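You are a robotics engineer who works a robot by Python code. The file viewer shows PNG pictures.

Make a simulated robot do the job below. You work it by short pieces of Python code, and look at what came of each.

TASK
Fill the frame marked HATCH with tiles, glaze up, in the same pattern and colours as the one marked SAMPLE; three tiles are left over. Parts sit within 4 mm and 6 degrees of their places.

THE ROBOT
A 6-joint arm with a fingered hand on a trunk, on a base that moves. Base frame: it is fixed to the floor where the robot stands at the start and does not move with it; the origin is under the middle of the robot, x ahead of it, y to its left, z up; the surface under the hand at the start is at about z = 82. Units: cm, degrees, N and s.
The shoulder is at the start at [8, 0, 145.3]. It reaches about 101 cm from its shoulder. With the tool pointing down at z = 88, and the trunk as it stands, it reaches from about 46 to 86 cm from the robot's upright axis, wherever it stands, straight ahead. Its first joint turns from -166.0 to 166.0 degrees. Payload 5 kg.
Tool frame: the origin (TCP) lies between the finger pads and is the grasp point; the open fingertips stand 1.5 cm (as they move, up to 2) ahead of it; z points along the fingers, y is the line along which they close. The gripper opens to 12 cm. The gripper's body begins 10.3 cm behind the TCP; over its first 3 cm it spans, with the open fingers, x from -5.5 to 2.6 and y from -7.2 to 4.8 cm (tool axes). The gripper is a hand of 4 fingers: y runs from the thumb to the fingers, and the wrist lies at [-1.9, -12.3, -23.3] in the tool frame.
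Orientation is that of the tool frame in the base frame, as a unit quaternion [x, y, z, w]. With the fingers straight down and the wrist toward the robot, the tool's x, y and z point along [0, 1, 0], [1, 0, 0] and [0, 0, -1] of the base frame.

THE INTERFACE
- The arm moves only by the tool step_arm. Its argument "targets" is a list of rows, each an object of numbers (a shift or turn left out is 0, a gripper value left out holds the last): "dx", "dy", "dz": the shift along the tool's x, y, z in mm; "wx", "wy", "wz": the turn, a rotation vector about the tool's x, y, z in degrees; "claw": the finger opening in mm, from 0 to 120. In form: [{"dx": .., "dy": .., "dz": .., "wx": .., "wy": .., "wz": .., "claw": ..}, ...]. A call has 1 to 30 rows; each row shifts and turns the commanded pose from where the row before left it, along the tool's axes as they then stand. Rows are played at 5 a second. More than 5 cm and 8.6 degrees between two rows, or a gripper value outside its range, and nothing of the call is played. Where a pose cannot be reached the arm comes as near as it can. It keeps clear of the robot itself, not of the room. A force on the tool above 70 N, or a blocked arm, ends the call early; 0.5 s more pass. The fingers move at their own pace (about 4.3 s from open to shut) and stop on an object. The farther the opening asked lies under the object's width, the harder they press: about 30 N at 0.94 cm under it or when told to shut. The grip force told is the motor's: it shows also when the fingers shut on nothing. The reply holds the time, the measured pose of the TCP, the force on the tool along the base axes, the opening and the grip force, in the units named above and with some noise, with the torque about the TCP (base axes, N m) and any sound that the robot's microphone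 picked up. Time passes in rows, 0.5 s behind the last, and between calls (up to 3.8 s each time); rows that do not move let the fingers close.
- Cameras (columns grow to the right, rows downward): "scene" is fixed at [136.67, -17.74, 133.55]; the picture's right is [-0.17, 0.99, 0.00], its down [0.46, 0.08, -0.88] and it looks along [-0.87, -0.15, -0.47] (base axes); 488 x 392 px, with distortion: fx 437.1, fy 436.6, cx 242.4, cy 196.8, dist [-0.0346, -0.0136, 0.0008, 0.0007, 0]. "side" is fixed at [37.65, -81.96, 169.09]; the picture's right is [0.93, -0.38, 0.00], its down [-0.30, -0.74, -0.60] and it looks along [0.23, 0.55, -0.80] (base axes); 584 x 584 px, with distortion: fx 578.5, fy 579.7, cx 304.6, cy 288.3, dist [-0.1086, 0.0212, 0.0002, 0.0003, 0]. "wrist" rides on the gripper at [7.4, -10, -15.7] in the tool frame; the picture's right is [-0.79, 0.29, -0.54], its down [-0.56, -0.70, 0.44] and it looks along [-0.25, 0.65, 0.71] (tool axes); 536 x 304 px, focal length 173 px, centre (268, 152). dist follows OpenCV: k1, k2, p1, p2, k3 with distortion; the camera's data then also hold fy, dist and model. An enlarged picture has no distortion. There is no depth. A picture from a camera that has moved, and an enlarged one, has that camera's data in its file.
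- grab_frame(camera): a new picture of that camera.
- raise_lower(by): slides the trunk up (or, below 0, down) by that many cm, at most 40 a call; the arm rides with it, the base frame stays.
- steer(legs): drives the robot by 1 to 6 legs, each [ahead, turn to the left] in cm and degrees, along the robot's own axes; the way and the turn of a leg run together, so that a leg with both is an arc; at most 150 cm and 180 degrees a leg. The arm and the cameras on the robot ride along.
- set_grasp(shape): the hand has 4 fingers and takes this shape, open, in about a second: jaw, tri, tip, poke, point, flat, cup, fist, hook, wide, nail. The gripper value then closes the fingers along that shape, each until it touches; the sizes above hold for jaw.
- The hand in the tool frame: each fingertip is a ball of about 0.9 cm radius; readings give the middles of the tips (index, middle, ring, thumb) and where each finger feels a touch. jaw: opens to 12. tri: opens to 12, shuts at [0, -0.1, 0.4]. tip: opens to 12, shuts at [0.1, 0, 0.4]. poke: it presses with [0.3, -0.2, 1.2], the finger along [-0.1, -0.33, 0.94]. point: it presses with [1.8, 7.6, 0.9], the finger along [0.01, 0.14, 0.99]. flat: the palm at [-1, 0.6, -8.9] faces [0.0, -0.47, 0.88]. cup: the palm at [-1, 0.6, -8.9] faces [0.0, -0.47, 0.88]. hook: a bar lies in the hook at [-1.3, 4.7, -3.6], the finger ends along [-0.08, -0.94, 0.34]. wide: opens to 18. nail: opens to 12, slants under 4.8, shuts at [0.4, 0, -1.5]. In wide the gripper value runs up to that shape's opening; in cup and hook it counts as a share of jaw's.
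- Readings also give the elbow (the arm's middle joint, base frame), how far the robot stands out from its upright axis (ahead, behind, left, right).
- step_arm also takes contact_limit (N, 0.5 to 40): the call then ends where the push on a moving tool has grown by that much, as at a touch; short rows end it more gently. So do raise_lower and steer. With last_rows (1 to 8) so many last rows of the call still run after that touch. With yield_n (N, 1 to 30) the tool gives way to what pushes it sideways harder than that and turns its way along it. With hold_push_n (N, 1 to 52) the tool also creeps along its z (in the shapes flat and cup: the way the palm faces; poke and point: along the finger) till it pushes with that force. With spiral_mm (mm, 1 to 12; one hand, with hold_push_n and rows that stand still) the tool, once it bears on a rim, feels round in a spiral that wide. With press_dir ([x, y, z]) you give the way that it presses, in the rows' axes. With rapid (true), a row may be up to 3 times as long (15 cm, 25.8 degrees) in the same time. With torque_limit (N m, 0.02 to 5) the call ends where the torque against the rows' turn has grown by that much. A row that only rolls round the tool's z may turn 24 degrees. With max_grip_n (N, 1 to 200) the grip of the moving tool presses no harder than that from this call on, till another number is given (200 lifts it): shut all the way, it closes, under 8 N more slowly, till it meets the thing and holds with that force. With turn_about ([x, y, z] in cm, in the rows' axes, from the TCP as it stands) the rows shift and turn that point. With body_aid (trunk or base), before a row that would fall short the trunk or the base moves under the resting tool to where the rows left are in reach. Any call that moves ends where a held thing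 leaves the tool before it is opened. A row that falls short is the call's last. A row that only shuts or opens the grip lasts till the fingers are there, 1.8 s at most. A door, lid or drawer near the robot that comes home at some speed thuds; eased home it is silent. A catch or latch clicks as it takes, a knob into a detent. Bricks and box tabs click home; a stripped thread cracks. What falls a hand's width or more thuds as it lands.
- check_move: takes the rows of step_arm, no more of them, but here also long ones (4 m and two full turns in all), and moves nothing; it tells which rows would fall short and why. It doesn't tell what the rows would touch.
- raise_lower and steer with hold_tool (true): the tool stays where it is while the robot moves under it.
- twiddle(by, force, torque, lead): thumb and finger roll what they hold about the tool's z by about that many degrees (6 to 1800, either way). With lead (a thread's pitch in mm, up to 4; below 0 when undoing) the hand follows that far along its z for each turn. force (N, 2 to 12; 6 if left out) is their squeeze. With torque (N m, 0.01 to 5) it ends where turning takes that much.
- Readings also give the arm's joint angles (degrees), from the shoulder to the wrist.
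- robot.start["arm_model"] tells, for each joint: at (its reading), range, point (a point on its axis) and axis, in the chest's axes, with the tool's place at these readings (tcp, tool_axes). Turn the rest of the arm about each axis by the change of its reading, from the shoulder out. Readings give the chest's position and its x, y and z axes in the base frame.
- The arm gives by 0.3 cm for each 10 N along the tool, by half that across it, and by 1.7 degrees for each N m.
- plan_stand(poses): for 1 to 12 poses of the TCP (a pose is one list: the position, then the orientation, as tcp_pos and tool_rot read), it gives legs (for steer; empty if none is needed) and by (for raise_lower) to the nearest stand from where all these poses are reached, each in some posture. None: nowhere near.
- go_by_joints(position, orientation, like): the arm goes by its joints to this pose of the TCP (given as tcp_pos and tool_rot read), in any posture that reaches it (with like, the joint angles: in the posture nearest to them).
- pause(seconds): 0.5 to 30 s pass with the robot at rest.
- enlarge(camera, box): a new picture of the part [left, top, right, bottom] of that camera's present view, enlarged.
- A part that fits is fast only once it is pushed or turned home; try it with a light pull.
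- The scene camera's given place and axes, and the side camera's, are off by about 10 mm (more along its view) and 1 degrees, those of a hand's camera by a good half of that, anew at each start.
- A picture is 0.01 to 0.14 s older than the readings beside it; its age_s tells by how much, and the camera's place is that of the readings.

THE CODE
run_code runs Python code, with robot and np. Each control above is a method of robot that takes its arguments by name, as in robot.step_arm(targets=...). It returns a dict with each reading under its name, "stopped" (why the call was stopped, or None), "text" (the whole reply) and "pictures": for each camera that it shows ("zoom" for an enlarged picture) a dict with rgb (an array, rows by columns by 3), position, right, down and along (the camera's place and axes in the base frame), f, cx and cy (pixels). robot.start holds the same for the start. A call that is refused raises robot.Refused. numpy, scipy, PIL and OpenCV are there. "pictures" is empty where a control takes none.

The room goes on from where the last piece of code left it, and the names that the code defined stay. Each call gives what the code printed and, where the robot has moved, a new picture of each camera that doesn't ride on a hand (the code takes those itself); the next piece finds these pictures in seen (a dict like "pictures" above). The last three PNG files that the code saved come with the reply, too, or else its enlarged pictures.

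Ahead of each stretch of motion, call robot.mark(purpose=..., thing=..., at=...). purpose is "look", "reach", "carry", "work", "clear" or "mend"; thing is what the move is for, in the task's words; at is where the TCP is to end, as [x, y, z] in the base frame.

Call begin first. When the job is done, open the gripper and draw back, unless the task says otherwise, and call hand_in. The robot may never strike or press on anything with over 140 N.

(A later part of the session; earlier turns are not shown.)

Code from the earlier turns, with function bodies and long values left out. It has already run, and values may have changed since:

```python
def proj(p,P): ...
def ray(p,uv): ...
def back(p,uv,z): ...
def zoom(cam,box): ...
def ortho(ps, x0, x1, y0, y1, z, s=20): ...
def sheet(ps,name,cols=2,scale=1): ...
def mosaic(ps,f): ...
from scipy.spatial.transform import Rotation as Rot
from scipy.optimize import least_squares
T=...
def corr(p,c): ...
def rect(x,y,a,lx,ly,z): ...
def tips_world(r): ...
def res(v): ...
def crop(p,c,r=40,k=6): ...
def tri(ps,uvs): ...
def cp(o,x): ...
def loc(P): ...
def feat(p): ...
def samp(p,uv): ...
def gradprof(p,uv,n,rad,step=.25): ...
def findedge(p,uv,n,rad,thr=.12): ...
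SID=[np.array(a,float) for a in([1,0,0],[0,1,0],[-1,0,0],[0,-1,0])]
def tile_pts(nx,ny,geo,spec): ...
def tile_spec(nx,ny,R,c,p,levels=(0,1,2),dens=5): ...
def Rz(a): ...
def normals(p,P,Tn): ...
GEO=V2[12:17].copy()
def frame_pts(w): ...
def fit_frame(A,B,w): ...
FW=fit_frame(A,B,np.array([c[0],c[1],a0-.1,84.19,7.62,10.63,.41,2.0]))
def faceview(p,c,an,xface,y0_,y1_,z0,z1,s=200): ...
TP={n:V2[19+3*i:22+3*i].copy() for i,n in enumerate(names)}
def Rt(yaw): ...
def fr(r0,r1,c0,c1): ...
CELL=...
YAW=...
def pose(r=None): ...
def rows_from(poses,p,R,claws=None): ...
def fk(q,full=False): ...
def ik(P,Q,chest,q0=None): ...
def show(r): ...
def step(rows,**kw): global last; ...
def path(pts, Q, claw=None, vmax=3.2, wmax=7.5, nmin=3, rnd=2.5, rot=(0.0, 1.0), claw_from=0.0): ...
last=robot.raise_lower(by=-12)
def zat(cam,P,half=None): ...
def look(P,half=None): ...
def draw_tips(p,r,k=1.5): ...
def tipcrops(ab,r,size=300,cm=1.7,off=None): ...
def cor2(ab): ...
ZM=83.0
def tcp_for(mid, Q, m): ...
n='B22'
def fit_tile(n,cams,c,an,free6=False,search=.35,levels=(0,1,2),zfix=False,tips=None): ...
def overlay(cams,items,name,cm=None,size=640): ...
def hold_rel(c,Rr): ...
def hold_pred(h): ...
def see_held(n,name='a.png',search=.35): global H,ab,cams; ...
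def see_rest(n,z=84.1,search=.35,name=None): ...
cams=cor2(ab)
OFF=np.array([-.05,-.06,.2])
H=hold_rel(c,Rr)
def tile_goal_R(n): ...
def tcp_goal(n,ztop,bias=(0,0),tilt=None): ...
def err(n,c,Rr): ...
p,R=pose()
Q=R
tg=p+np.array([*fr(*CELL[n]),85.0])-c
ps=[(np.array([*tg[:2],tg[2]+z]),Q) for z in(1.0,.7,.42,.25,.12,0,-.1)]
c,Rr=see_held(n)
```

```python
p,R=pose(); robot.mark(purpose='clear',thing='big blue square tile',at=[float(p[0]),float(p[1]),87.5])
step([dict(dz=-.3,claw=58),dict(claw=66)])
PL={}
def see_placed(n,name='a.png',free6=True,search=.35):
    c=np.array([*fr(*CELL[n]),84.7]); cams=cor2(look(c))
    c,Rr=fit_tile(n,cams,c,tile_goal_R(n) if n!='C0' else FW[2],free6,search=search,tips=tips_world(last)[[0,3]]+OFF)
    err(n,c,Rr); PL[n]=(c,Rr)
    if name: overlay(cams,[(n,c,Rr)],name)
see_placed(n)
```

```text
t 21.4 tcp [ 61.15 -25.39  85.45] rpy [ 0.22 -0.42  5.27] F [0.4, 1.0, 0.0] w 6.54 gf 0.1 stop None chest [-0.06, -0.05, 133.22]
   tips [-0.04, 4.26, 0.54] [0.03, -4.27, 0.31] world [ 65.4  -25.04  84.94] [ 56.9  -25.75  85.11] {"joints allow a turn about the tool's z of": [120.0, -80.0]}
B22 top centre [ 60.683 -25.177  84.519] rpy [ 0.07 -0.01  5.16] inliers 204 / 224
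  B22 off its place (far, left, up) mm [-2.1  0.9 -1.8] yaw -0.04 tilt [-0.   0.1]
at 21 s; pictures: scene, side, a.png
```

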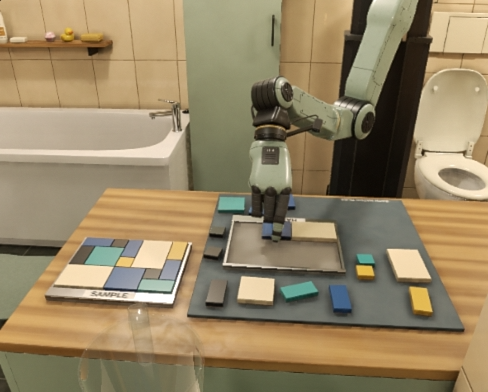

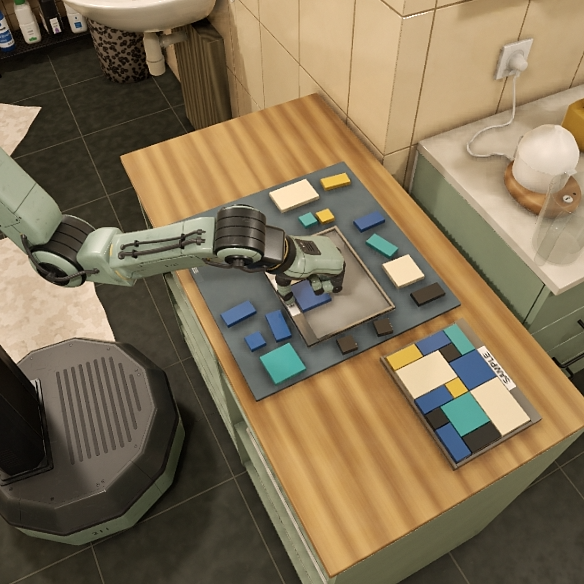

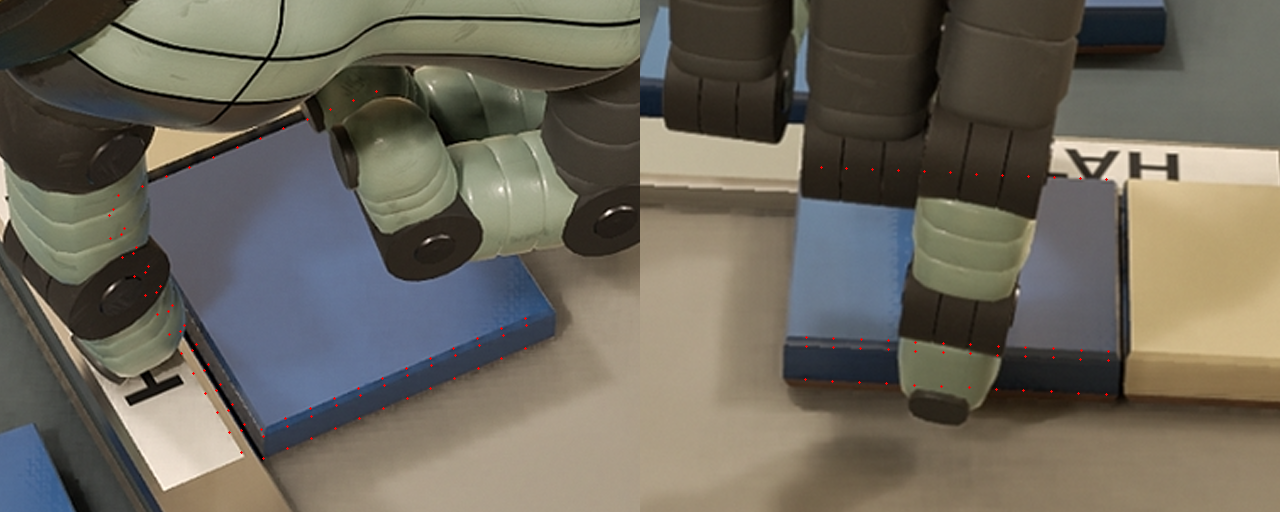

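```python
def iscol(n,rgb):
    r,g,b=rgb[...,0],rgb[...,1],rgb[...,2]; k=n[0]
    if k=='B': return (b-r>12)&(b-g>8)
    if k=='T': return (g-r>25)&(b-r>8)&(g>b)
    if k=='Y': return (r-b>95)&(g-b>65)
    if k=='C': return (r>185)&(r-b>38)&(r-b<95)&(r>g+8)
    return (r<140)&(r>=g)&(r-b<40)
def fit_tile(n,cams,c,an,free6=False,search=.35,levels=(0,1,2),zfix=False,tips=None,zs=.21,amax=3):
    nx,ny=T[n][:2]; c=np.array(c,float); R=Rz(an) if np.isscalar(an) else an
    S=[]
    for p in cams:
        sp=tile_spec(nx,ny,R,c,p,levels,dens=6); P,Tn=tile_pts(nx,ny,GEO,sp)
        s0=sp.copy(); s0[:,1]=0; P0,_=tile_pts(nx,ny,GEO,s0); Pin=P0-np.array(SID)[sp[:,0].astype(int)]*.1
        cnt=np.array([len(set(sp[sp[:,0]==k,1])) for k in sp[:,0]])
        M=iscol(n,feat(p)**2-4)
        S.append((p,P,Tn,Pin,M,1/np.sqrt(cnt)))
    def gate(M,uv):
        u=np.round(uv[...,0]).astype(int); v=np.round(uv[...,1]).astype(int); H_,W_=M.shape
        return M[np.clip(v,0,H_-1),np.clip(u,0,W_-1)]&(u>3)&(v>3)&(u<W_-4)&(v<H_-4)
    if search:
        g=np.arange(-search,search+1e-6,.035); gz=[0] if zfix else np.arange(-zs,zs+1e-3,.035)
        D=np.stack(np.meshgrid(g,g,gz,indexing='ij'),-1).reshape(-1,3); best=(-1e9,)
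        for da in np.arange(-amax,amax+.1,.75):
            Ra=Rz(da)@R; sc=-8*(D**2).sum(1)
            for p,P,Tn,Pin,M,wt in S:
                W=c+P@Ra.T; uv,nn=normals(p,W,Tn@Ra.T); t,G=gradprof(p,uv,nn,int(search*60+12),.5); G=np.sqrt(np.minimum(G,1.5))
                J2=np.stack([(proj(p,c+.01*e)-proj(p,c))/.01 for e in np.eye(3)],1); du=D@J2.T
                idx=np.clip(np.round((nn@du.T-t[0])*2).astype(int),0,len(t)-1)
                sc=sc+(np.take_along_axis(G,idx,1)*gate(M,proj(p,c+Pin@Ra.T)[:,None]+du[None])*wt[:,None]).sum(0)
            if sc.max()>best[0]: best=(sc.max(),D[sc.argmax()],Ra)
        c=c+best[1]; R=best[2]
    for it in range(4):
        ob=[]
        for p,P,Tn,Pin,M,wt in S:
            uv,nn=normals(p,c+P@R.T,Tn@R.T); e,ok=findedge(p,uv,nn,3 if it<2 else 2); ok&=gate(M,proj(p,c+Pin@R.T)); ob.append((p,P[ok],e[ok],nn[ok]))
        def f(x):
            Rx=Rot.from_rotvec(np.radians(x[3:])).as_matrix()@R
            return np.concatenate([((proj(p,c+x[:3]+P@Rx.T)-e)*nn).sum(1) for p,P,e,nn in ob]+[x*[2,2,4,.1,.1,.1]])
        mask=np.array([1,1,0 if zfix else 1,free6,free6,1],float)
        s=least_squares(lambda x:np.r_[f(x*mask),x*(1-mask)],np.zeros(6),loss='cauchy',f_scale=.5); x=s.x*mask
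        c=c+x[:3]; R=Rot.from_rotvec(np.radians(x[3:])).as_matrix()@R
    inl=(abs(s.fun[:-12])<.7).sum(); tot=sum(len(a[1]) for a in S)
    sd=np.sqrt(np.diag(np.linalg.pinv(s.jac.T@s.jac)))*mask
    print(n,'top centre',c,'rpy',Rot.from_matrix(R).as_euler('xyz',degrees=True).round(2),'inliers',inl,'/',tot,'sd',sd[:3].round(3))
    return c,R
see_placed(n); see_placed('C0',None)
```

```text
B22 top centre [ 60.957 -25.253  84.669] rpy [-0.32 -0.27  4.99] inliers 189 / 396 sd [0.017 0.014 0.026]
  B22 off its place (far, left, up) mm [ 0.6 -0.1 -0.3] yaw -0.2 tilt [-0.3 -0.3]
C0 top centre [ 60.704 -17.957  84.994] rpy [ 0.31 -0.17  4.71] inliers 235 / 522 sd [0.266 0.086 0.165]
  C0 off its place (far, left, up) mm [ 4.7 -2.2  2.9] yaw -0.48 tilt [-0.2  0.3]
at 21 s; pictures: a.png
```

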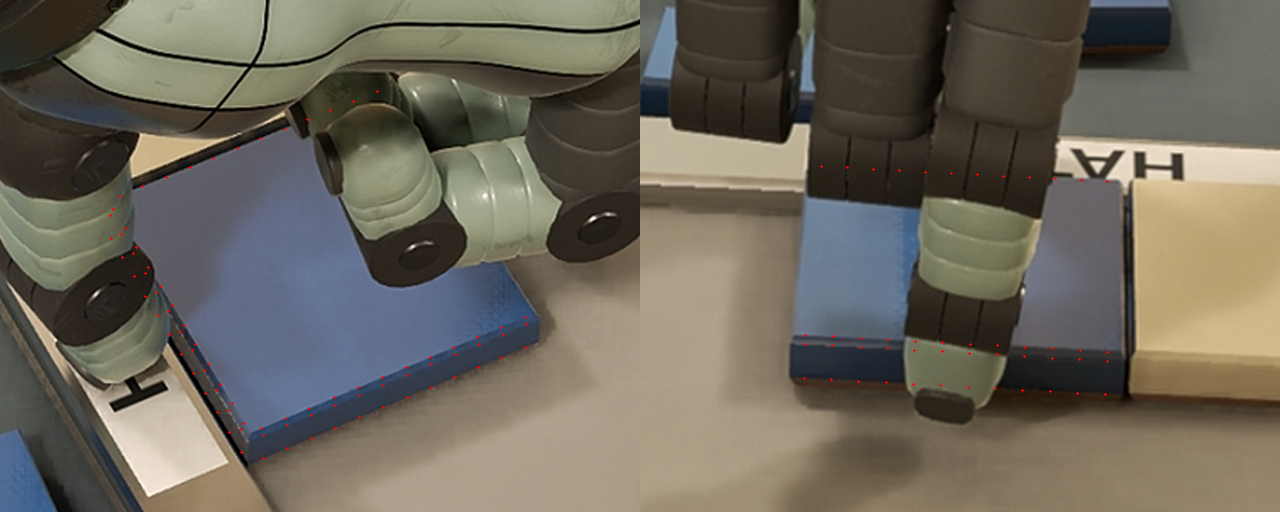

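```python
def Qpick(n,tilt=-.7,lean=0): return Rt(TP[n][2]+YAW[n][0])@Rot.from_euler('x',tilt,degrees=True).as_matrix()@Rot.from_euler('y',lean,degrees=True).as_matrix()
def gw(n): return (T[n][0] if YAW[n][0]==0 else T[n][1])*30-1
WORD={'B':'blue','T':'teal','Y':'yellow','C':'cream','D':'dark'}
def word(n): return {'11':'small ','12':'long ','22':'big square ','23':'large '}[n[1:3]]+WORD[n[0]]+' tile'
def reach(n,extra=12,lean=0,zh=85.9,ztrav=88.3,shift=(0,0)):
    global Qg,tgp
    Qg=Qpick(n,lean=lean); tgp=tcp_for([*(TP[n][:2]+shift),ZM+1.1],Qg,[0,-.12,.45])
    robot.mark(purpose='reach',thing=word(n),at=[*map(float,tgp)])
    p,R=pose()
    step(path([[p[0],p[1],ztrav],[*tgp[:2],ztrav],[*tgp[:2],zh]],Qg,claw=gw(n)+extra,rot=(.06,.93),claw_from=.08,rnd=2.2,vmax=3.8))
    ab=look(pose()[0]-[0,0,1]); sheet([draw_tips(p,last,1.1) for p in cor2(ab)],'a.png'); sheet(tipcrops(ab,last),'b.png',cols=4)
def see_placed(n,name='a.png',free6=False,search=.35):
    c=np.array([*fr(*CELL[n]),84.695]); cams=cor2(look(c))
    c,Rr=fit_tile(n,cams,c,tile_goal_R(n) if n!='C0' else FW[2],free6,search=search,zfix=not free6)
    err(n,c,Rr); PL[n]=(c,Rr)
    if name: overlay(cams,[(n,c,Rr)],name)
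n='T12'; reach(n)
see_placed('B22','c.png'); see_placed('C0',None)
```

```text
t 23.6 tcp [ 78.52 -19.33  86.02] rpy [ 0.04 -0.51 27.33] F [-0.4, -0.2, -0.8] w 4.13 gf 0.0 stop None chest [-0.07, -0.06, 133.21]
   tips [0.13, 3.05, 0.57] [0.07, -3.09, 0.49] world [ 81.17 -17.81  85.48] [ 75.75 -20.68  85.5 ] {"joints allow a turn about the tool's z of": [120.0, -20.0]}
B22 top centre [ 60.944 -25.264  84.695] rpy [0.  0.  5.2] inliers 274 / 396 sd [0.004 0.003 0.   ]
  B22 off its place (far, left, up) mm [ 0.5 -0.2 -0.1] yaw 0.01 tilt [0. 0.]
C0 top centre [ 60.214 -17.794  84.695] rpy [0.   0.   5.14] inliers 262 / 522 sd [0.004 0.004 0.   ]
  C0 off its place (far, left, up) mm [-0.  -0.2 -0.1] yaw -0.06 tilt [0. 0.]
at 24 s; pictures: scene, side, a.png, b.png, c.png
```

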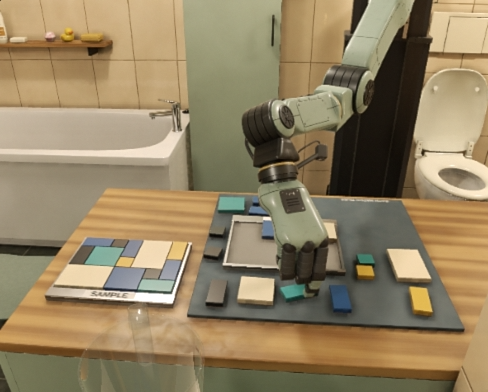

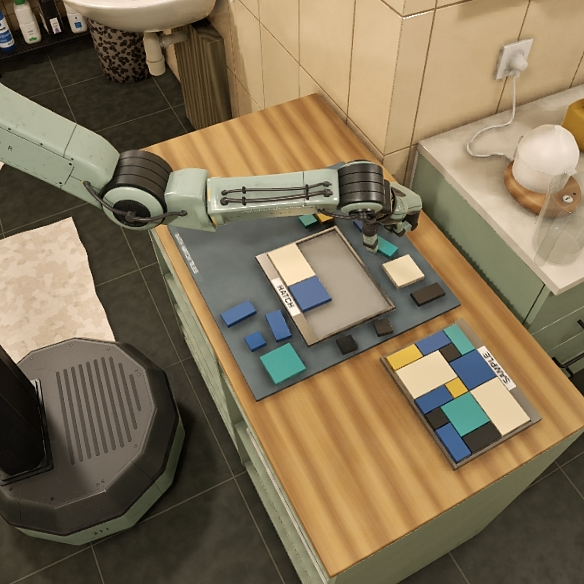

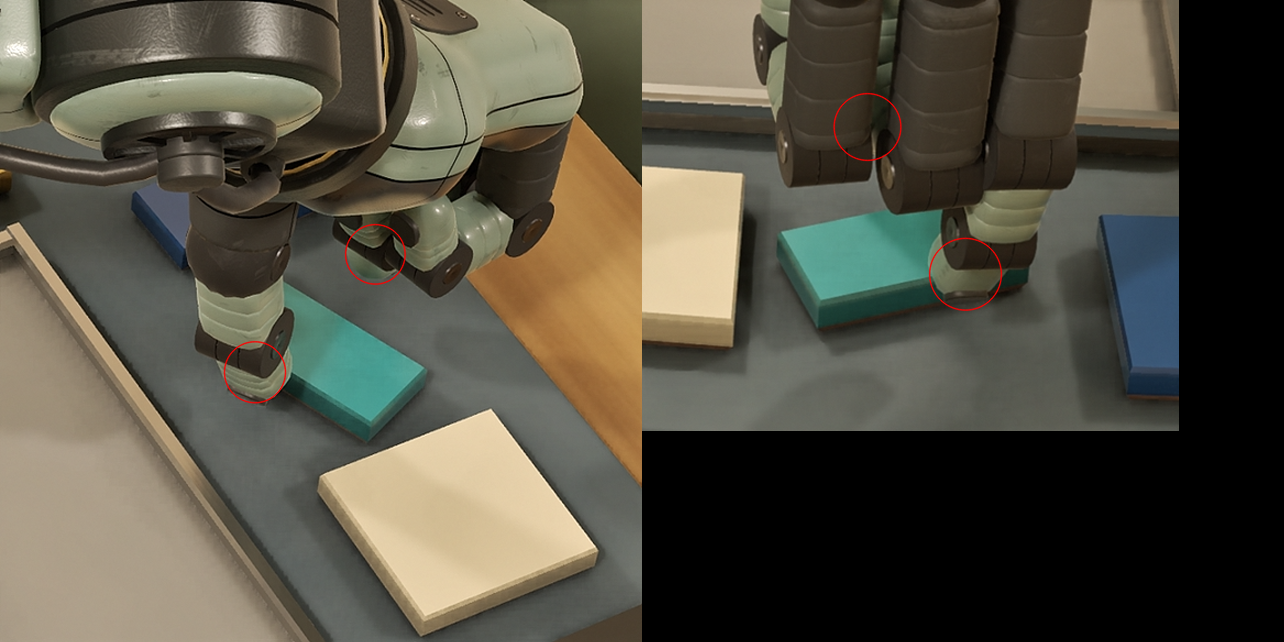

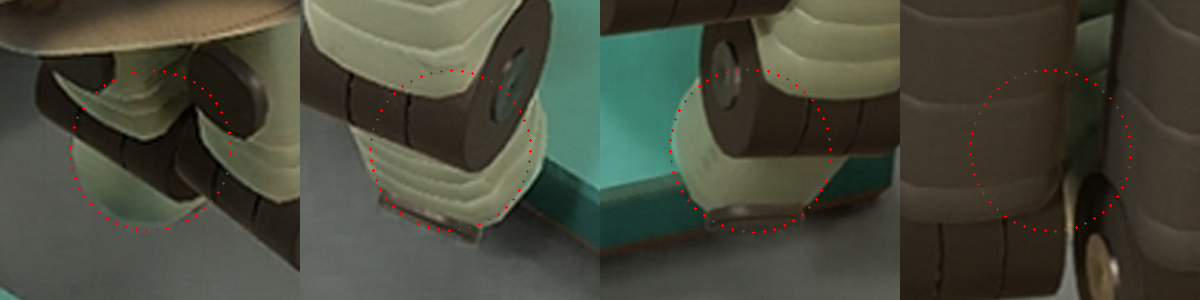

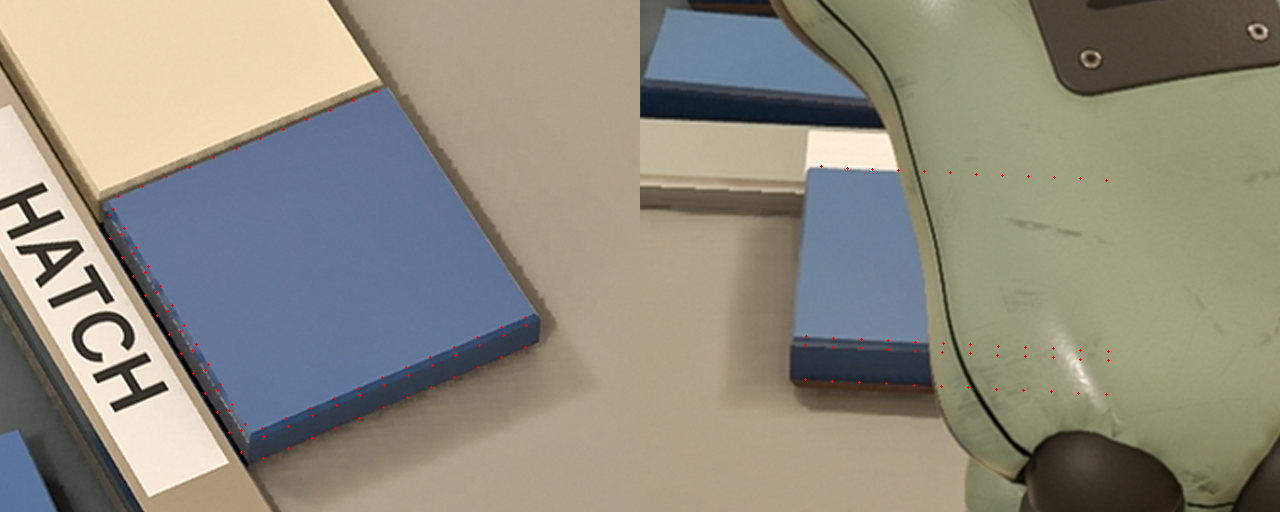

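```python
def tile_spec(nx,ny,R,c,p,levels=(0,1,2),dens=5):
    vd=R.T@(p['position']-c); vd/=np.linalg.norm(vd); sp=[]
    for k,N in enumerate(SID):
        L=ny if k%2==0 else nx; nv=N@vd; chv=.9*nv+.44*vd[2]; lv=[]
        if chv<0.05 or chv>0.45: lv.append(0)
        if chv>=0.05 and (nv<0.02 or nv>0.2): lv.append(1)
        if nv>=0.02: lv.append(2)
        for l in lv:
            if l in levels: sp+=[(k,l,t) for t in np.linspace(-1+.15/L,1-.15/L,int(L*3*dens))]
    return np.array(sp)
def descend(n,mid=(.07,-.1,.5),shift=(0,0),zt=84.35):
    tg=tcp_for([*(TP[n][:2]+shift),ZM+1.1],Qg,mid); p,R=pose()
    zs=[z for z in(zt+1.2,zt+.75,zt+.38) if z<p[2]-.15]+[zt+.18,zt+.06,zt-.05,zt-.15,zt-.25,zt-.35,zt-.45]
    step(rows_from([([*tg[:2],z],Qg) for z in zs],p,R),contact_limit=2.0)
def close(n,f=9,up=.5):
    global H,c,Rr,cams
    step([dict(dz=-up,claw=gw(n)-17),dict(claw=gw(n)-17),dict(claw=gw(n)-17)],max_grip_n=f)
    cams=cor2(look(pose()[0]))
    c,Rr=fit_tile(n,cams,[*TP[n][:2],84.1],TP[n][2],False,zfix=True); H=hold_rel(c,Rr); print('  in hand',H[0])
    overlay(cams,[(n,c,Rr)],'a.png')
descend(n); close(n)
```

```text
t 25.8 tcp [ 79.13 -19.36  84.5 ] rpy [-0.17 -1.04 27.23] F [0.1, -0.6, 1.0] w 4.14 gf 0.1 stop stopped in row 9: the force on the tool changed by as much as was asked; the commanded pose now lies on the row's line, as far along as the tool got chest [-0.08, -0.05, 133.21]
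   tips [0.13, 3.05, 0.57] [0.07, -3.09, 0.49] world [ 81.79 -17.85  83.99] [ 76.36 -20.71  83.95] {'touch': [None, None, None, [0.53, -3.48, 1.47]], "joints allow a turn about the tool's z of": [120.0, -20.0], 'stopped in row 9': "the force on the tool changed by as much as was asked; the commanded pose now lies on the row's line, as far along as the tool got"}
t 27.5 tcp [ 79.11 -19.38  84.51] rpy [-0.17 -1.04 27.17] F [-0.6, -0.1, 0.0] w 2.62 gf 9.3 stop None chest [-0.06, -0.05, 133.22]
   tips [0.16, 2.02, 0.56] [-0.09, -2.2, 0.28] world [ 80.84 -18.31  83.99] [ 77.2  -20.46  84.19] {'mean force': [-0.1, -0.08, 0.1], 'touch': [[0.29, 1.39, 0.78], None, None, [0.04, -1.48, 0.55]], "joints allow a turn about the tool's z of": [120.0, -20.0]}
T12 top centre [ 78.921 -19.3    84.1  ] rpy [ 0.    0.   27.89] inliers 186 / 432 sd [0.007 0.006 0.   ]
  in hand [ 0.19  -0.071  0.608]
at 28 s; pictures: scene, side, a.png
```

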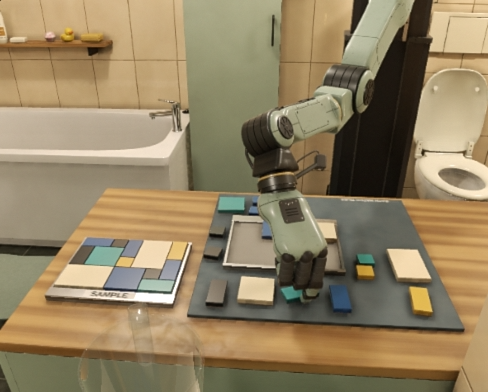

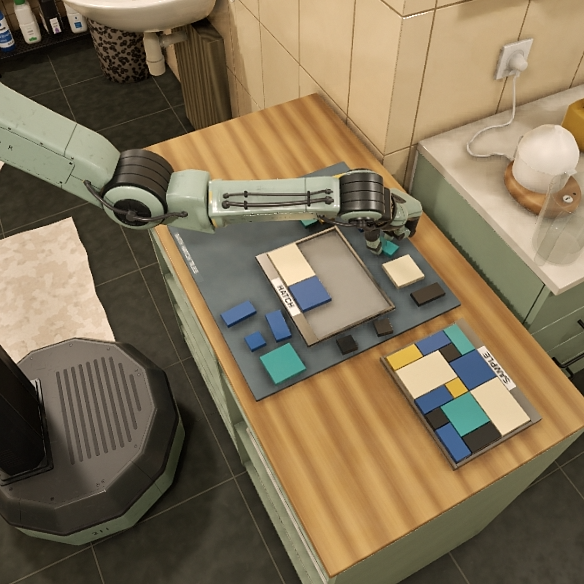

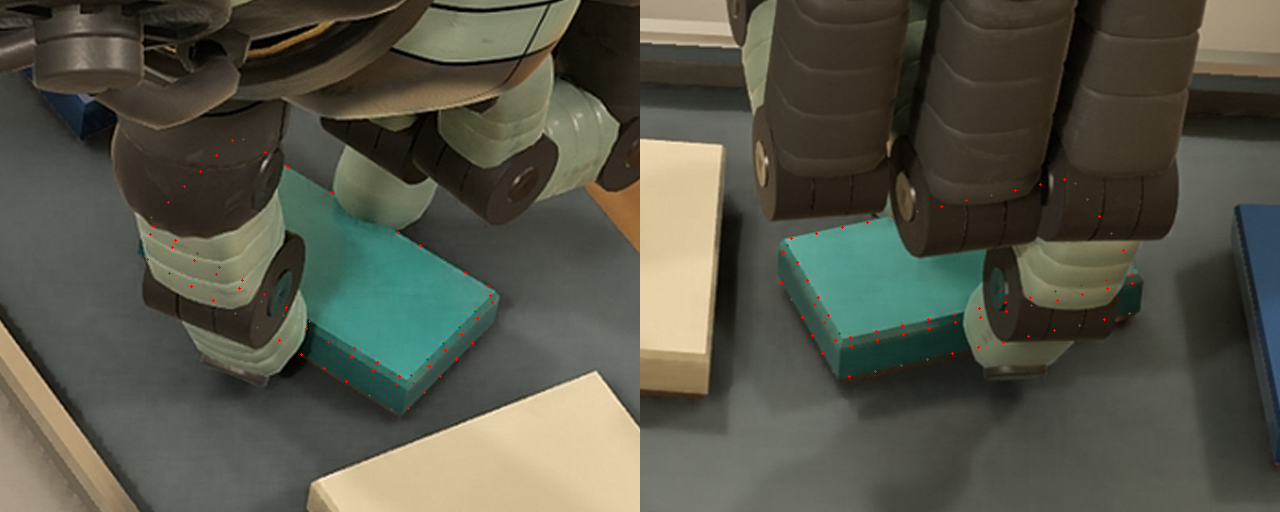

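```python
def settle(t=.5):
    global last
    last=robot.pause(seconds=t); show(last)
def carry(n,zh=86.35,ztrav=88.0,bias=(0,0)):
    global c,Rr
    tg,Q=tcp_goal(n,zh,bias); p,R=pose()
    robot.mark(purpose='carry',thing=word(n),at=[float(tg[0]),float(tg[1]),float(tg[2]-1)])
    step(path([[p[0],p[1],ztrav],[*tg[:2],ztrav],tg],Q,vmax=3.2,rot=(.1,.95),rnd=2.0))
    if last['stopped']: return
    settle(); c,Rr=see_held(n); err(n,c,Rr)
carry(n)
```

```text
t 30.7 tcp [ 60.26 -31.56  86.7 ] rpy [ 0.12 -0.98  4.94] F [0.0, -0.3, -0.4] w 2.62 gf 9.0 stop None chest [-0.06, -0.06, 133.22]
   tips [0.16, 2.02, 0.56] [-0.09, -2.2, 0.28] world [ 62.27 -31.22  86.17] [ 58.08 -31.84  86.38] {'touch': [[0.18, 1.49, 0.72], None, None, [0.0, -1.36, 0.55]], "joints allow a turn about the tool's z of": [130.0, -100.0]}
t 31.2 tcp [ 60.27 -31.56  86.73] rpy [-0.04 -0.97  4.94] F [-0.2, 0.3, -1.1] w 2.62 gf 9.1 stop None chest [-0.06, -0.06, 133.22]
   tips [0.16, 2.02, 0.56] [-0.09, -2.2, 0.28] world [ 62.28 -31.23  86.2 ] [ 58.09 -31.84  86.41] {'mean force': [-0.08, 0.24, -0.76], 'touch': [[0.18, 1.48, 0.69], None, None, [0.01, -1.36, 0.56]]}
T12 top centre [ 60.049 -31.433  86.381] rpy [0.33 1.27 5.84] inliers 211 / 396 sd [0.008 0.005 0.007]
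  in hand [ 0.201 -0.163  0.546]
  T12 off its place (far, left, up) mm [ 1.  -0.9 16.8] yaw 0.65 tilt [1.3 0.3]
at 31 s; pictures: scene, side, a.png
```

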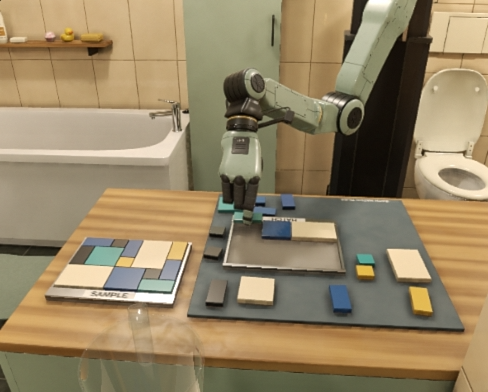

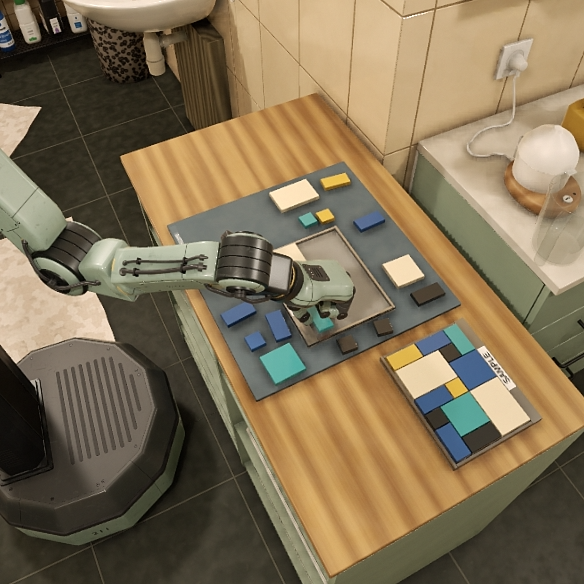

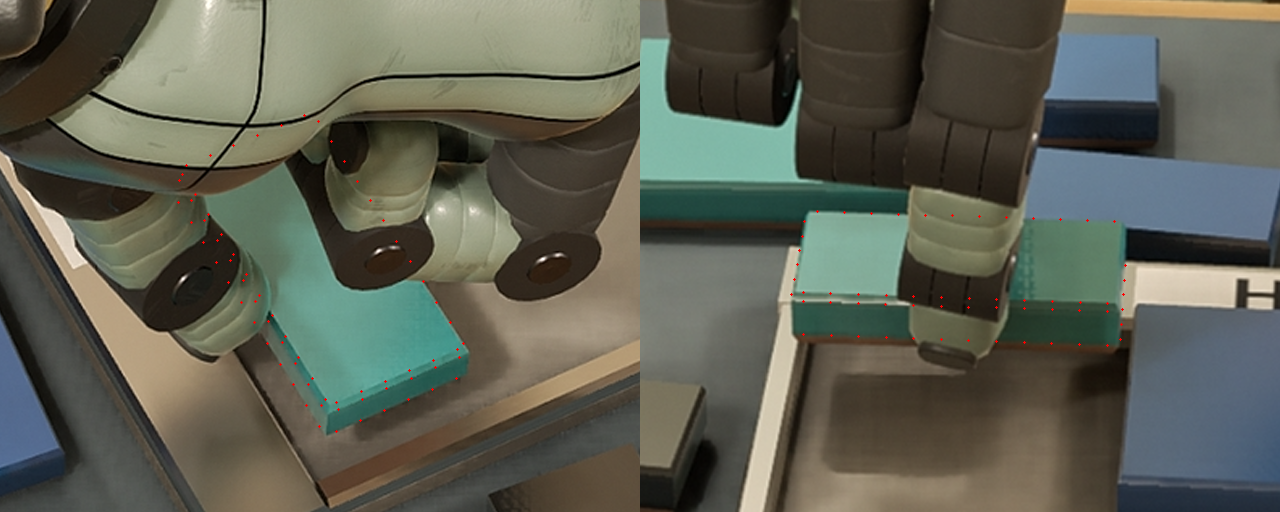

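```python
def lower(n,zexp,bias=(0,0),tilt=None,lim=2.0):
    global c,Rr
    p,R=pose(); z0=hold_pred(H)[0][2]
    zs=[z0-.15]+[z for z in(zexp+.9,zexp+.55,zexp+.28) if z<z0-.3]+[zexp+.13,zexp+.02,zexp-.08,zexp-.18,zexp-.28]
    step(rows_from([tcp_goal(n,z,bias,tilt) for z in zs],p,R),contact_limit=lim)
    c,Rr=see_held(n,search=.25); err(n,c,Rr)
def release(n,extra=7,up=.3):
    p,R=pose(); robot.mark(purpose='clear',thing=word(n),at=[float(p[0]),float(p[1]),float(p[2])])
    step([dict(dz=-up,claw=gw(n)+extra),dict(claw=gw(n)+extra)])
    see_placed(n,'b.png',free6=True)
lower(n,85.2,bias=(-.03,0))
```

```text
t 33.0 tcp [ 60.13 -31.49  85.72] rpy [-0.41 -2.26  4.14] F [0.9, 0.6, 0.5] w 2.5 gf 4.5 stop stopped in row 7: the force on the tool changed by as much as was asked; the commanded pose now lies on the row's line, as far along as the tool got chest [-0.07, -0.06, 133.21]
   tips [0.14, 2.18, 0.55] [-0.09, -2.2, 0.28] world [ 62.31 -31.2   85.26] [ 57.96 -31.74  85.35] {'touch': [[0.08, 1.5, 0.8], None, None, [0.13, -1.63, 0.77]], "joints allow a turn about the tool's z of": [130.0, -100.0], 'stopped in row 7': "the force on the tool changed by as much as was asked; the commanded pose now lies on the row's line, as far along as the tool got"}
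T12 top centre [ 59.913 -31.42   85.246] rpy [-0.14  0.96  3.31] inliers 226 / 396 sd [0.008 0.005 0.007]
  in hand [ 0.146 -0.183  0.666]
  T12 off its place (far, left, up) mm [-0.4 -0.6  5.5] yaw -1.89 tilt [ 1.  -0.1]
at 33 s; pictures: scene, side, a.png
```

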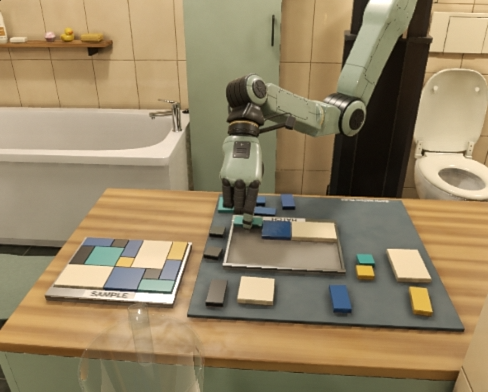

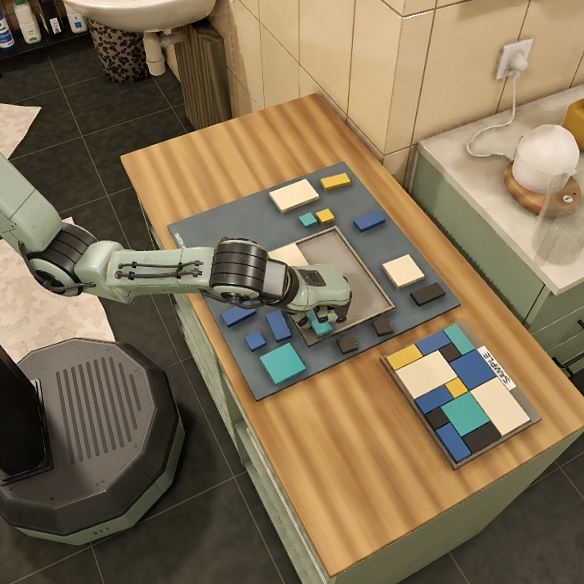

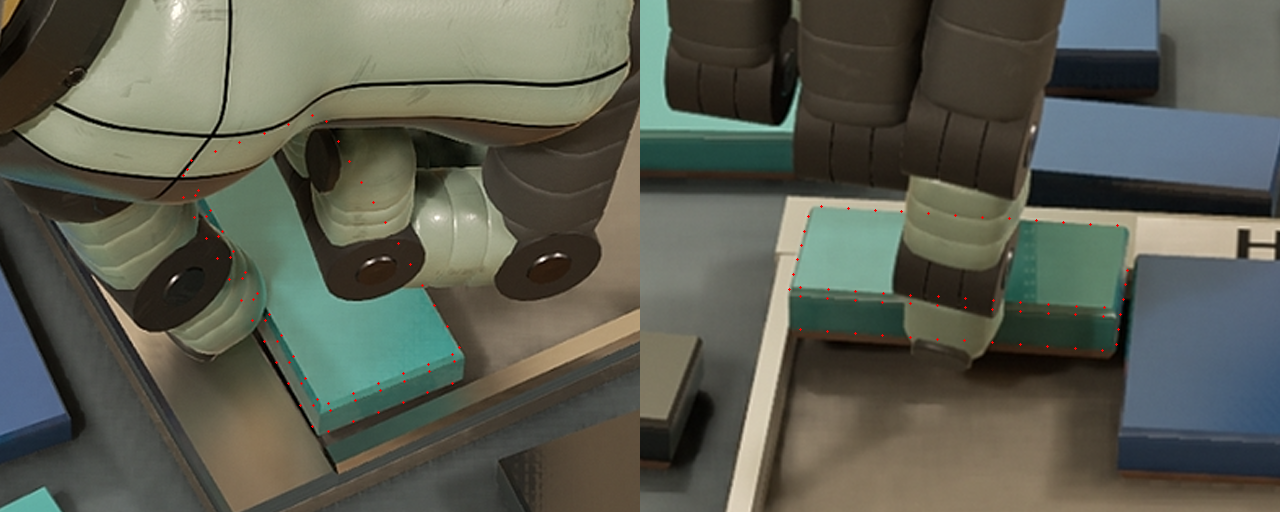

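```python
release(n)
```

```text
t 34.7 tcp [ 60.12 -31.48  85.72] rpy [-0.4  -2.26  3.98] F [-0.3, 0.1, 0.9] w 3.71 gf 0.0 stop None chest [-0.07, -0.05, 133.22]
   tips [0.03, 2.69, 0.5] [0.0, -2.97, 0.29] world [ 62.82 -31.27  85.33] [ 57.17 -31.69  85.31] {'touch': [None, None, None, [0.42, -3.29, 1.52]], "joints allow a turn about the tool's z of": [130.0, -100.0]}
T12 top centre [ 59.953 -31.347  84.694] rpy [-0.02  0.02  4.7 ] inliers 272 / 396 sd [0.003 0.005 0.005]
  T12 off its place (far, left, up) mm [ 0.1  0.1 -0.1] yaw -0.5 tilt [ 0. -0.]
at 35 s; pictures: scene, side, b.png
```

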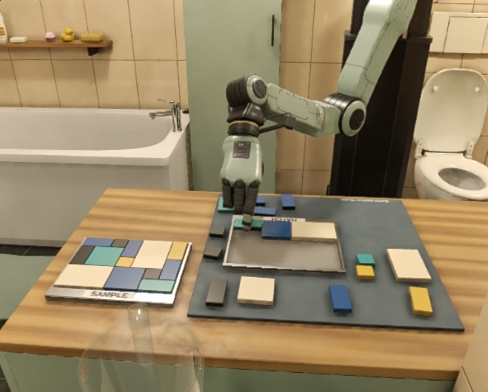

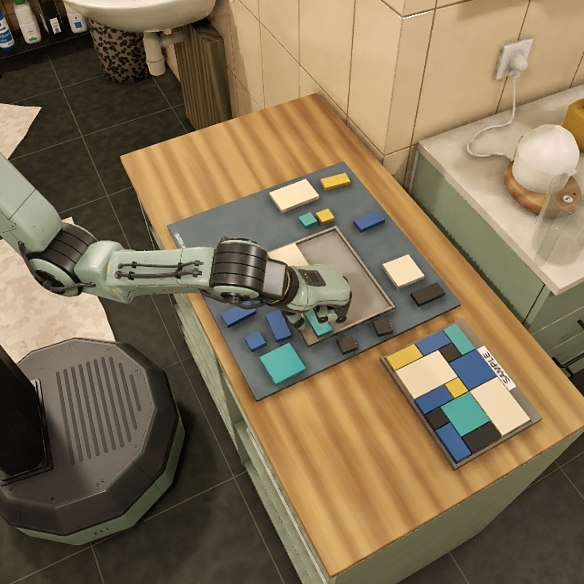

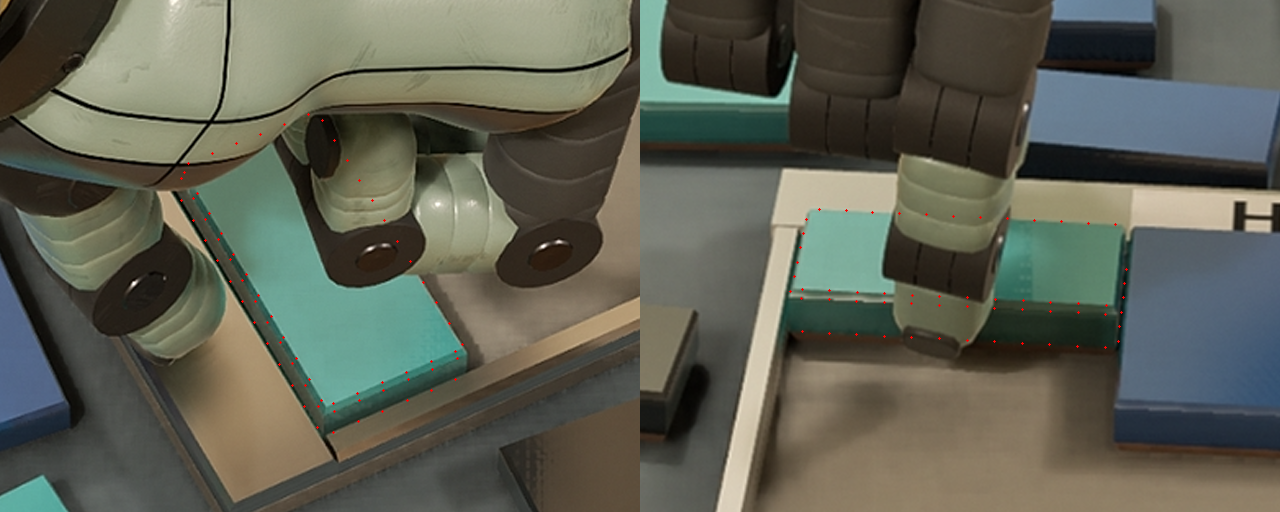

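```python
OFF=np.array([-.05,0,.12])
def reach(n,extra=12,lean=8,zh=85.9,ztrav=88.3,shift=(0,0),mid=(.1,-.1,.55)):
    global Qg,tgp
    Qg=Qpick(n,lean=lean); tgp=tcp_for([*(TP[n][:2]+shift),ZM+1.0],Qg,mid)
    robot.mark(purpose='reach',thing=word(n),at=[*map(float,tgp)])
    p,R=pose()
    rows=path([[p[0],p[1],ztrav],[*tgp[:2],ztrav],[*tgp[:2],zh]],Qg,claw=gw(n)+extra,rot=(.06,.93),claw_from=.08,rnd=2.2,vmax=3.8)
    ck=robot.check_move(targets=rows)['text']
    if not ck.startswith('every'): print(ck); raise SystemExit
    step(rows); settle()
    ab=look(pose()[0]-[0,0,1]); sheet([draw_tips(p,last,1.1) for p in cor2(ab)],'a.png'); sheet(tipcrops(ab,last),'b.png',cols=4)
n='B12a'; reach(n)
```

```text
t 39.2 tcp [ 78.96 -12.61  85.66] rpy [  7.76  -0.89 -82.01] F [-0.2, -0.1, -0.2] w 3.9 gf 0.1 stop None chest [-0.07, -0.05, 133.22]
   tips [-0.03, 3.05, 0.5] [0.0, -2.98, 0.41] world [ 79.42 -15.63  85.21] [78.6  -9.66 85.21] {"joints allow a turn about the tool's z of": [30.0, -150.0]}
t 39.7 tcp [ 78.97 -12.6   85.68] rpy [  7.76  -0.89 -82.01] F [0.3, -0.9, 0.7] w 3.9 gf 0.1 stop None chest [-0.06, -0.05, 133.22]
   tips [-0.03, 3.05, 0.5] [0.0, -2.98, 0.41] world [ 79.43 -15.62  85.23] [78.61 -9.65 85.23] {'mean force': [0.33, -0.03, 0.21]}
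at 40 s; pictures: scene, side, a.png, b.png
```

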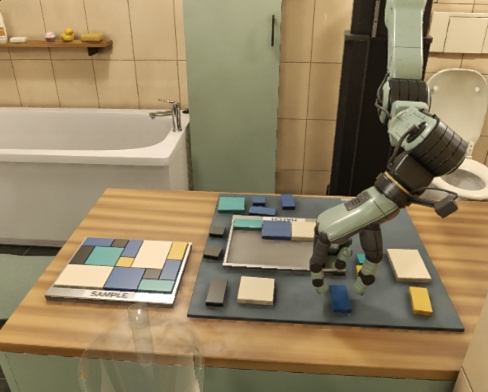

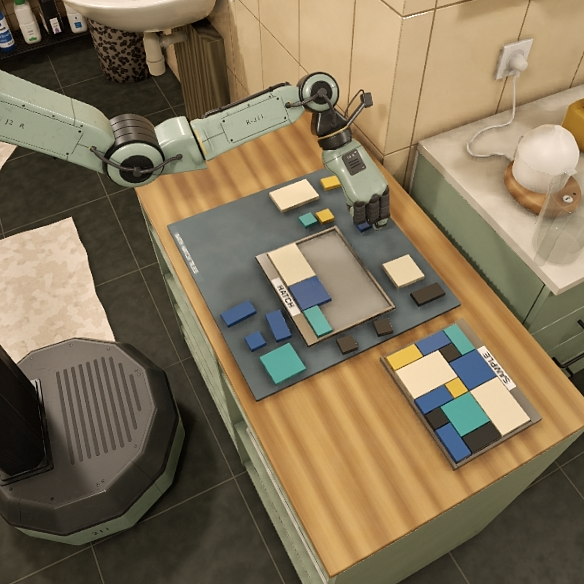

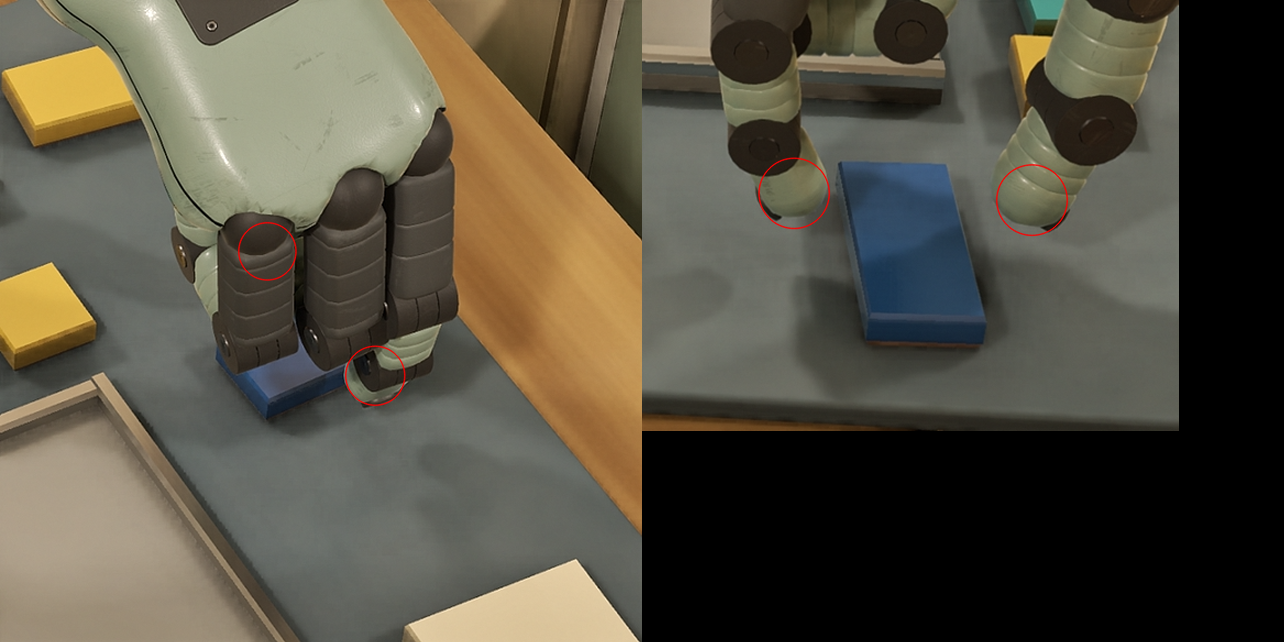

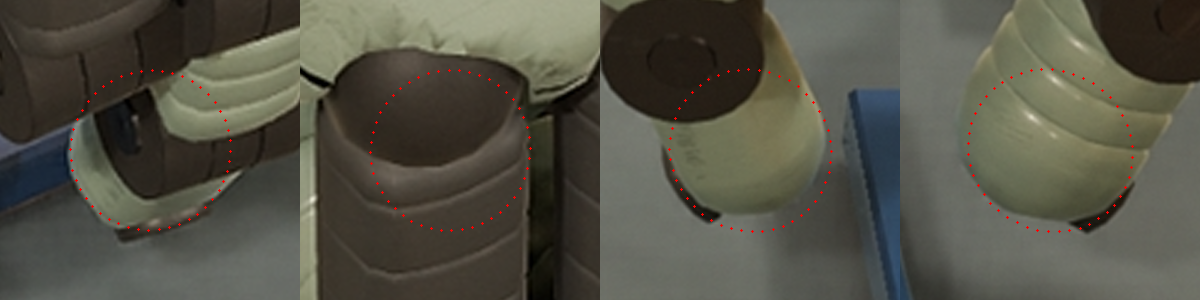

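```python
descend(n,mid=(.03,-.1,.55),zt=84.42); close(n)
```

```text
t 41.9 tcp [ 79.25 -12.78  84.31] rpy [  8.27  -0.08 -82.53] F [-0.4, -0.3, 1.1] w 3.99 gf 0.0 stop stopped in row 8: the force on the tool changed by as much as was asked; the commanded pose now lies on the row's line, as far along as the tool got chest [-0.07, -0.04, 133.21]
   tips [-0.03, 3.05, 0.5] [0.0, -3.13, 0.39] world [ 79.69 -15.8   83.82] [78.9  -9.67 83.92] {'touch': [None, None, None, [-0.67, -3.34, 1.48]], "joints allow a turn about the tool's z of": [30.0, -150.0], 'stopped in row 8': "the force on the tool changed by as much as was asked; the commanded pose now lies on the row's line, as far along as the tool got"}
t 43.6 tcp [ 79.25 -12.74  84.34] rpy [  8.26  -0.19 -82.54] F [-0.5, -0.2, -0.8] w 2.24 gf 8.9 stop None chest [-0.06, -0.04, 133.22]
   tips [0.23, 1.87, 0.48] [-0.04, -2.34, 0.39] world [ 79.79 -14.56  83.9 ] [ 78.96 -10.42  83.94] {'mean force': [0.05, 0.36, -0.01], 'touch': [[0.07, 1.32, 0.61], None, None, [-0.03, -1.6, 0.61]], "joints allow a turn about the tool's z of": [30.0, -150.0]}
B12a top centre [ 79.183 -12.61   84.1  ] rpy [0.   0.   9.78] inliers 107 / 360 sd [0.009 0.007 0.   ]
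  in hand [-0.051 -0.132  0.356]
at 44 s; pictures: scene, side, a.png
```

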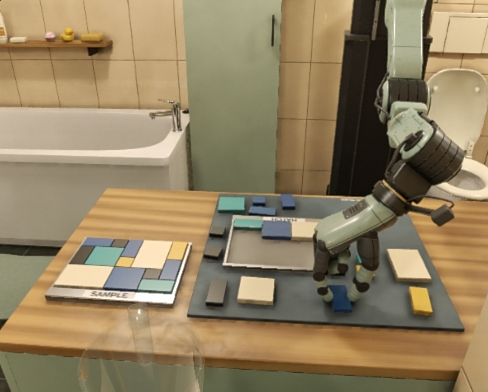

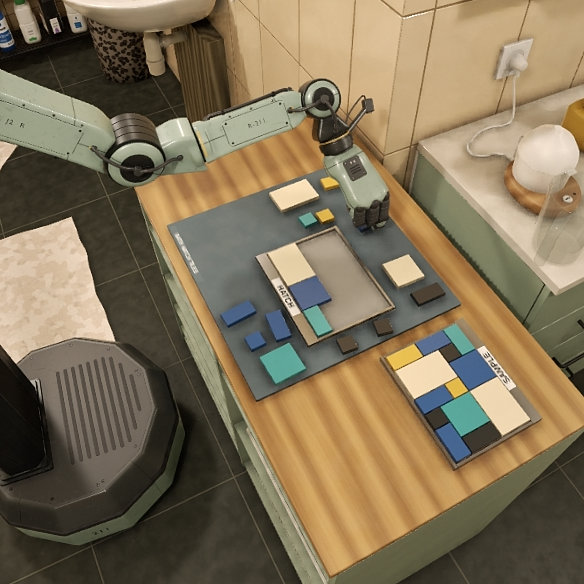

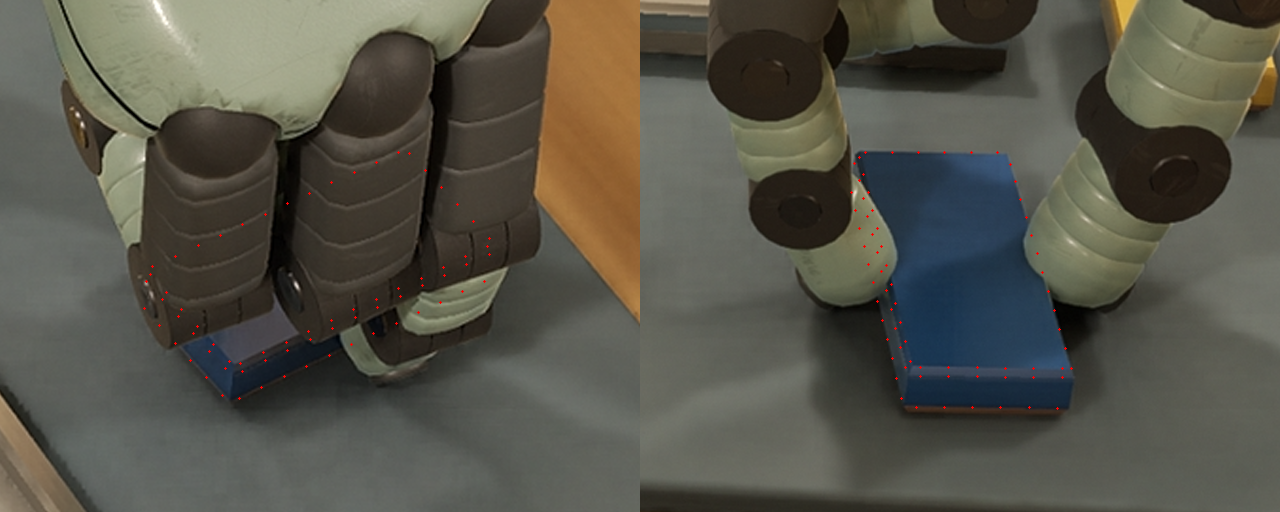

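```python
carry(n)
```

```text
t 46.8 tcp [ 64.59 -32.61  86.77] rpy [  8.24  -0.7  -86.6 ] F [0.8, -0.9, -0.9] w 2.24 gf 8.9 stop None chest [-0.04, -0.04, 133.22]
   tips [0.23, 1.87, 0.48] [-0.04, -2.34, 0.39] world [ 65.   -34.46  86.35] [ 64.47 -30.28  86.35] {'touch': [[0.24, 1.38, 0.62], None, None, [-0.06, -1.58, 0.63]], "joints allow a turn about the tool's z of": [90.0, -180.0]}
t 47.3 tcp [ 64.58 -32.59  86.77] rpy [  8.24  -0.82 -86.61] F [0.0, 0.5, -1.6] w 2.24 gf 9.5 stop None chest [-0.05, -0.05, 133.22]
   tips [0.23, 1.87, 0.48] [-0.04, -2.34, 0.39] world [ 64.99 -34.45  86.35] [ 64.46 -30.26  86.34] {'mean force': [0.42, -0.27, -0.83], 'touch': [[0.17, 1.37, 0.65], None, None, [0.01, -1.56, 0.6]]}
B12a top centre [ 64.373 -32.457  86.368] rpy [-1.33  0.02  4.15] inliers 86 / 360 sd [0.026 0.014 0.021]
  in hand [-0.222 -0.149  0.493]
  B12a off its place (far, left, up) mm [-1.9  0.  16.7] yaw -1.05 tilt [ 0.  -1.3]
at 47 s; pictures: scene, side, a.png
```

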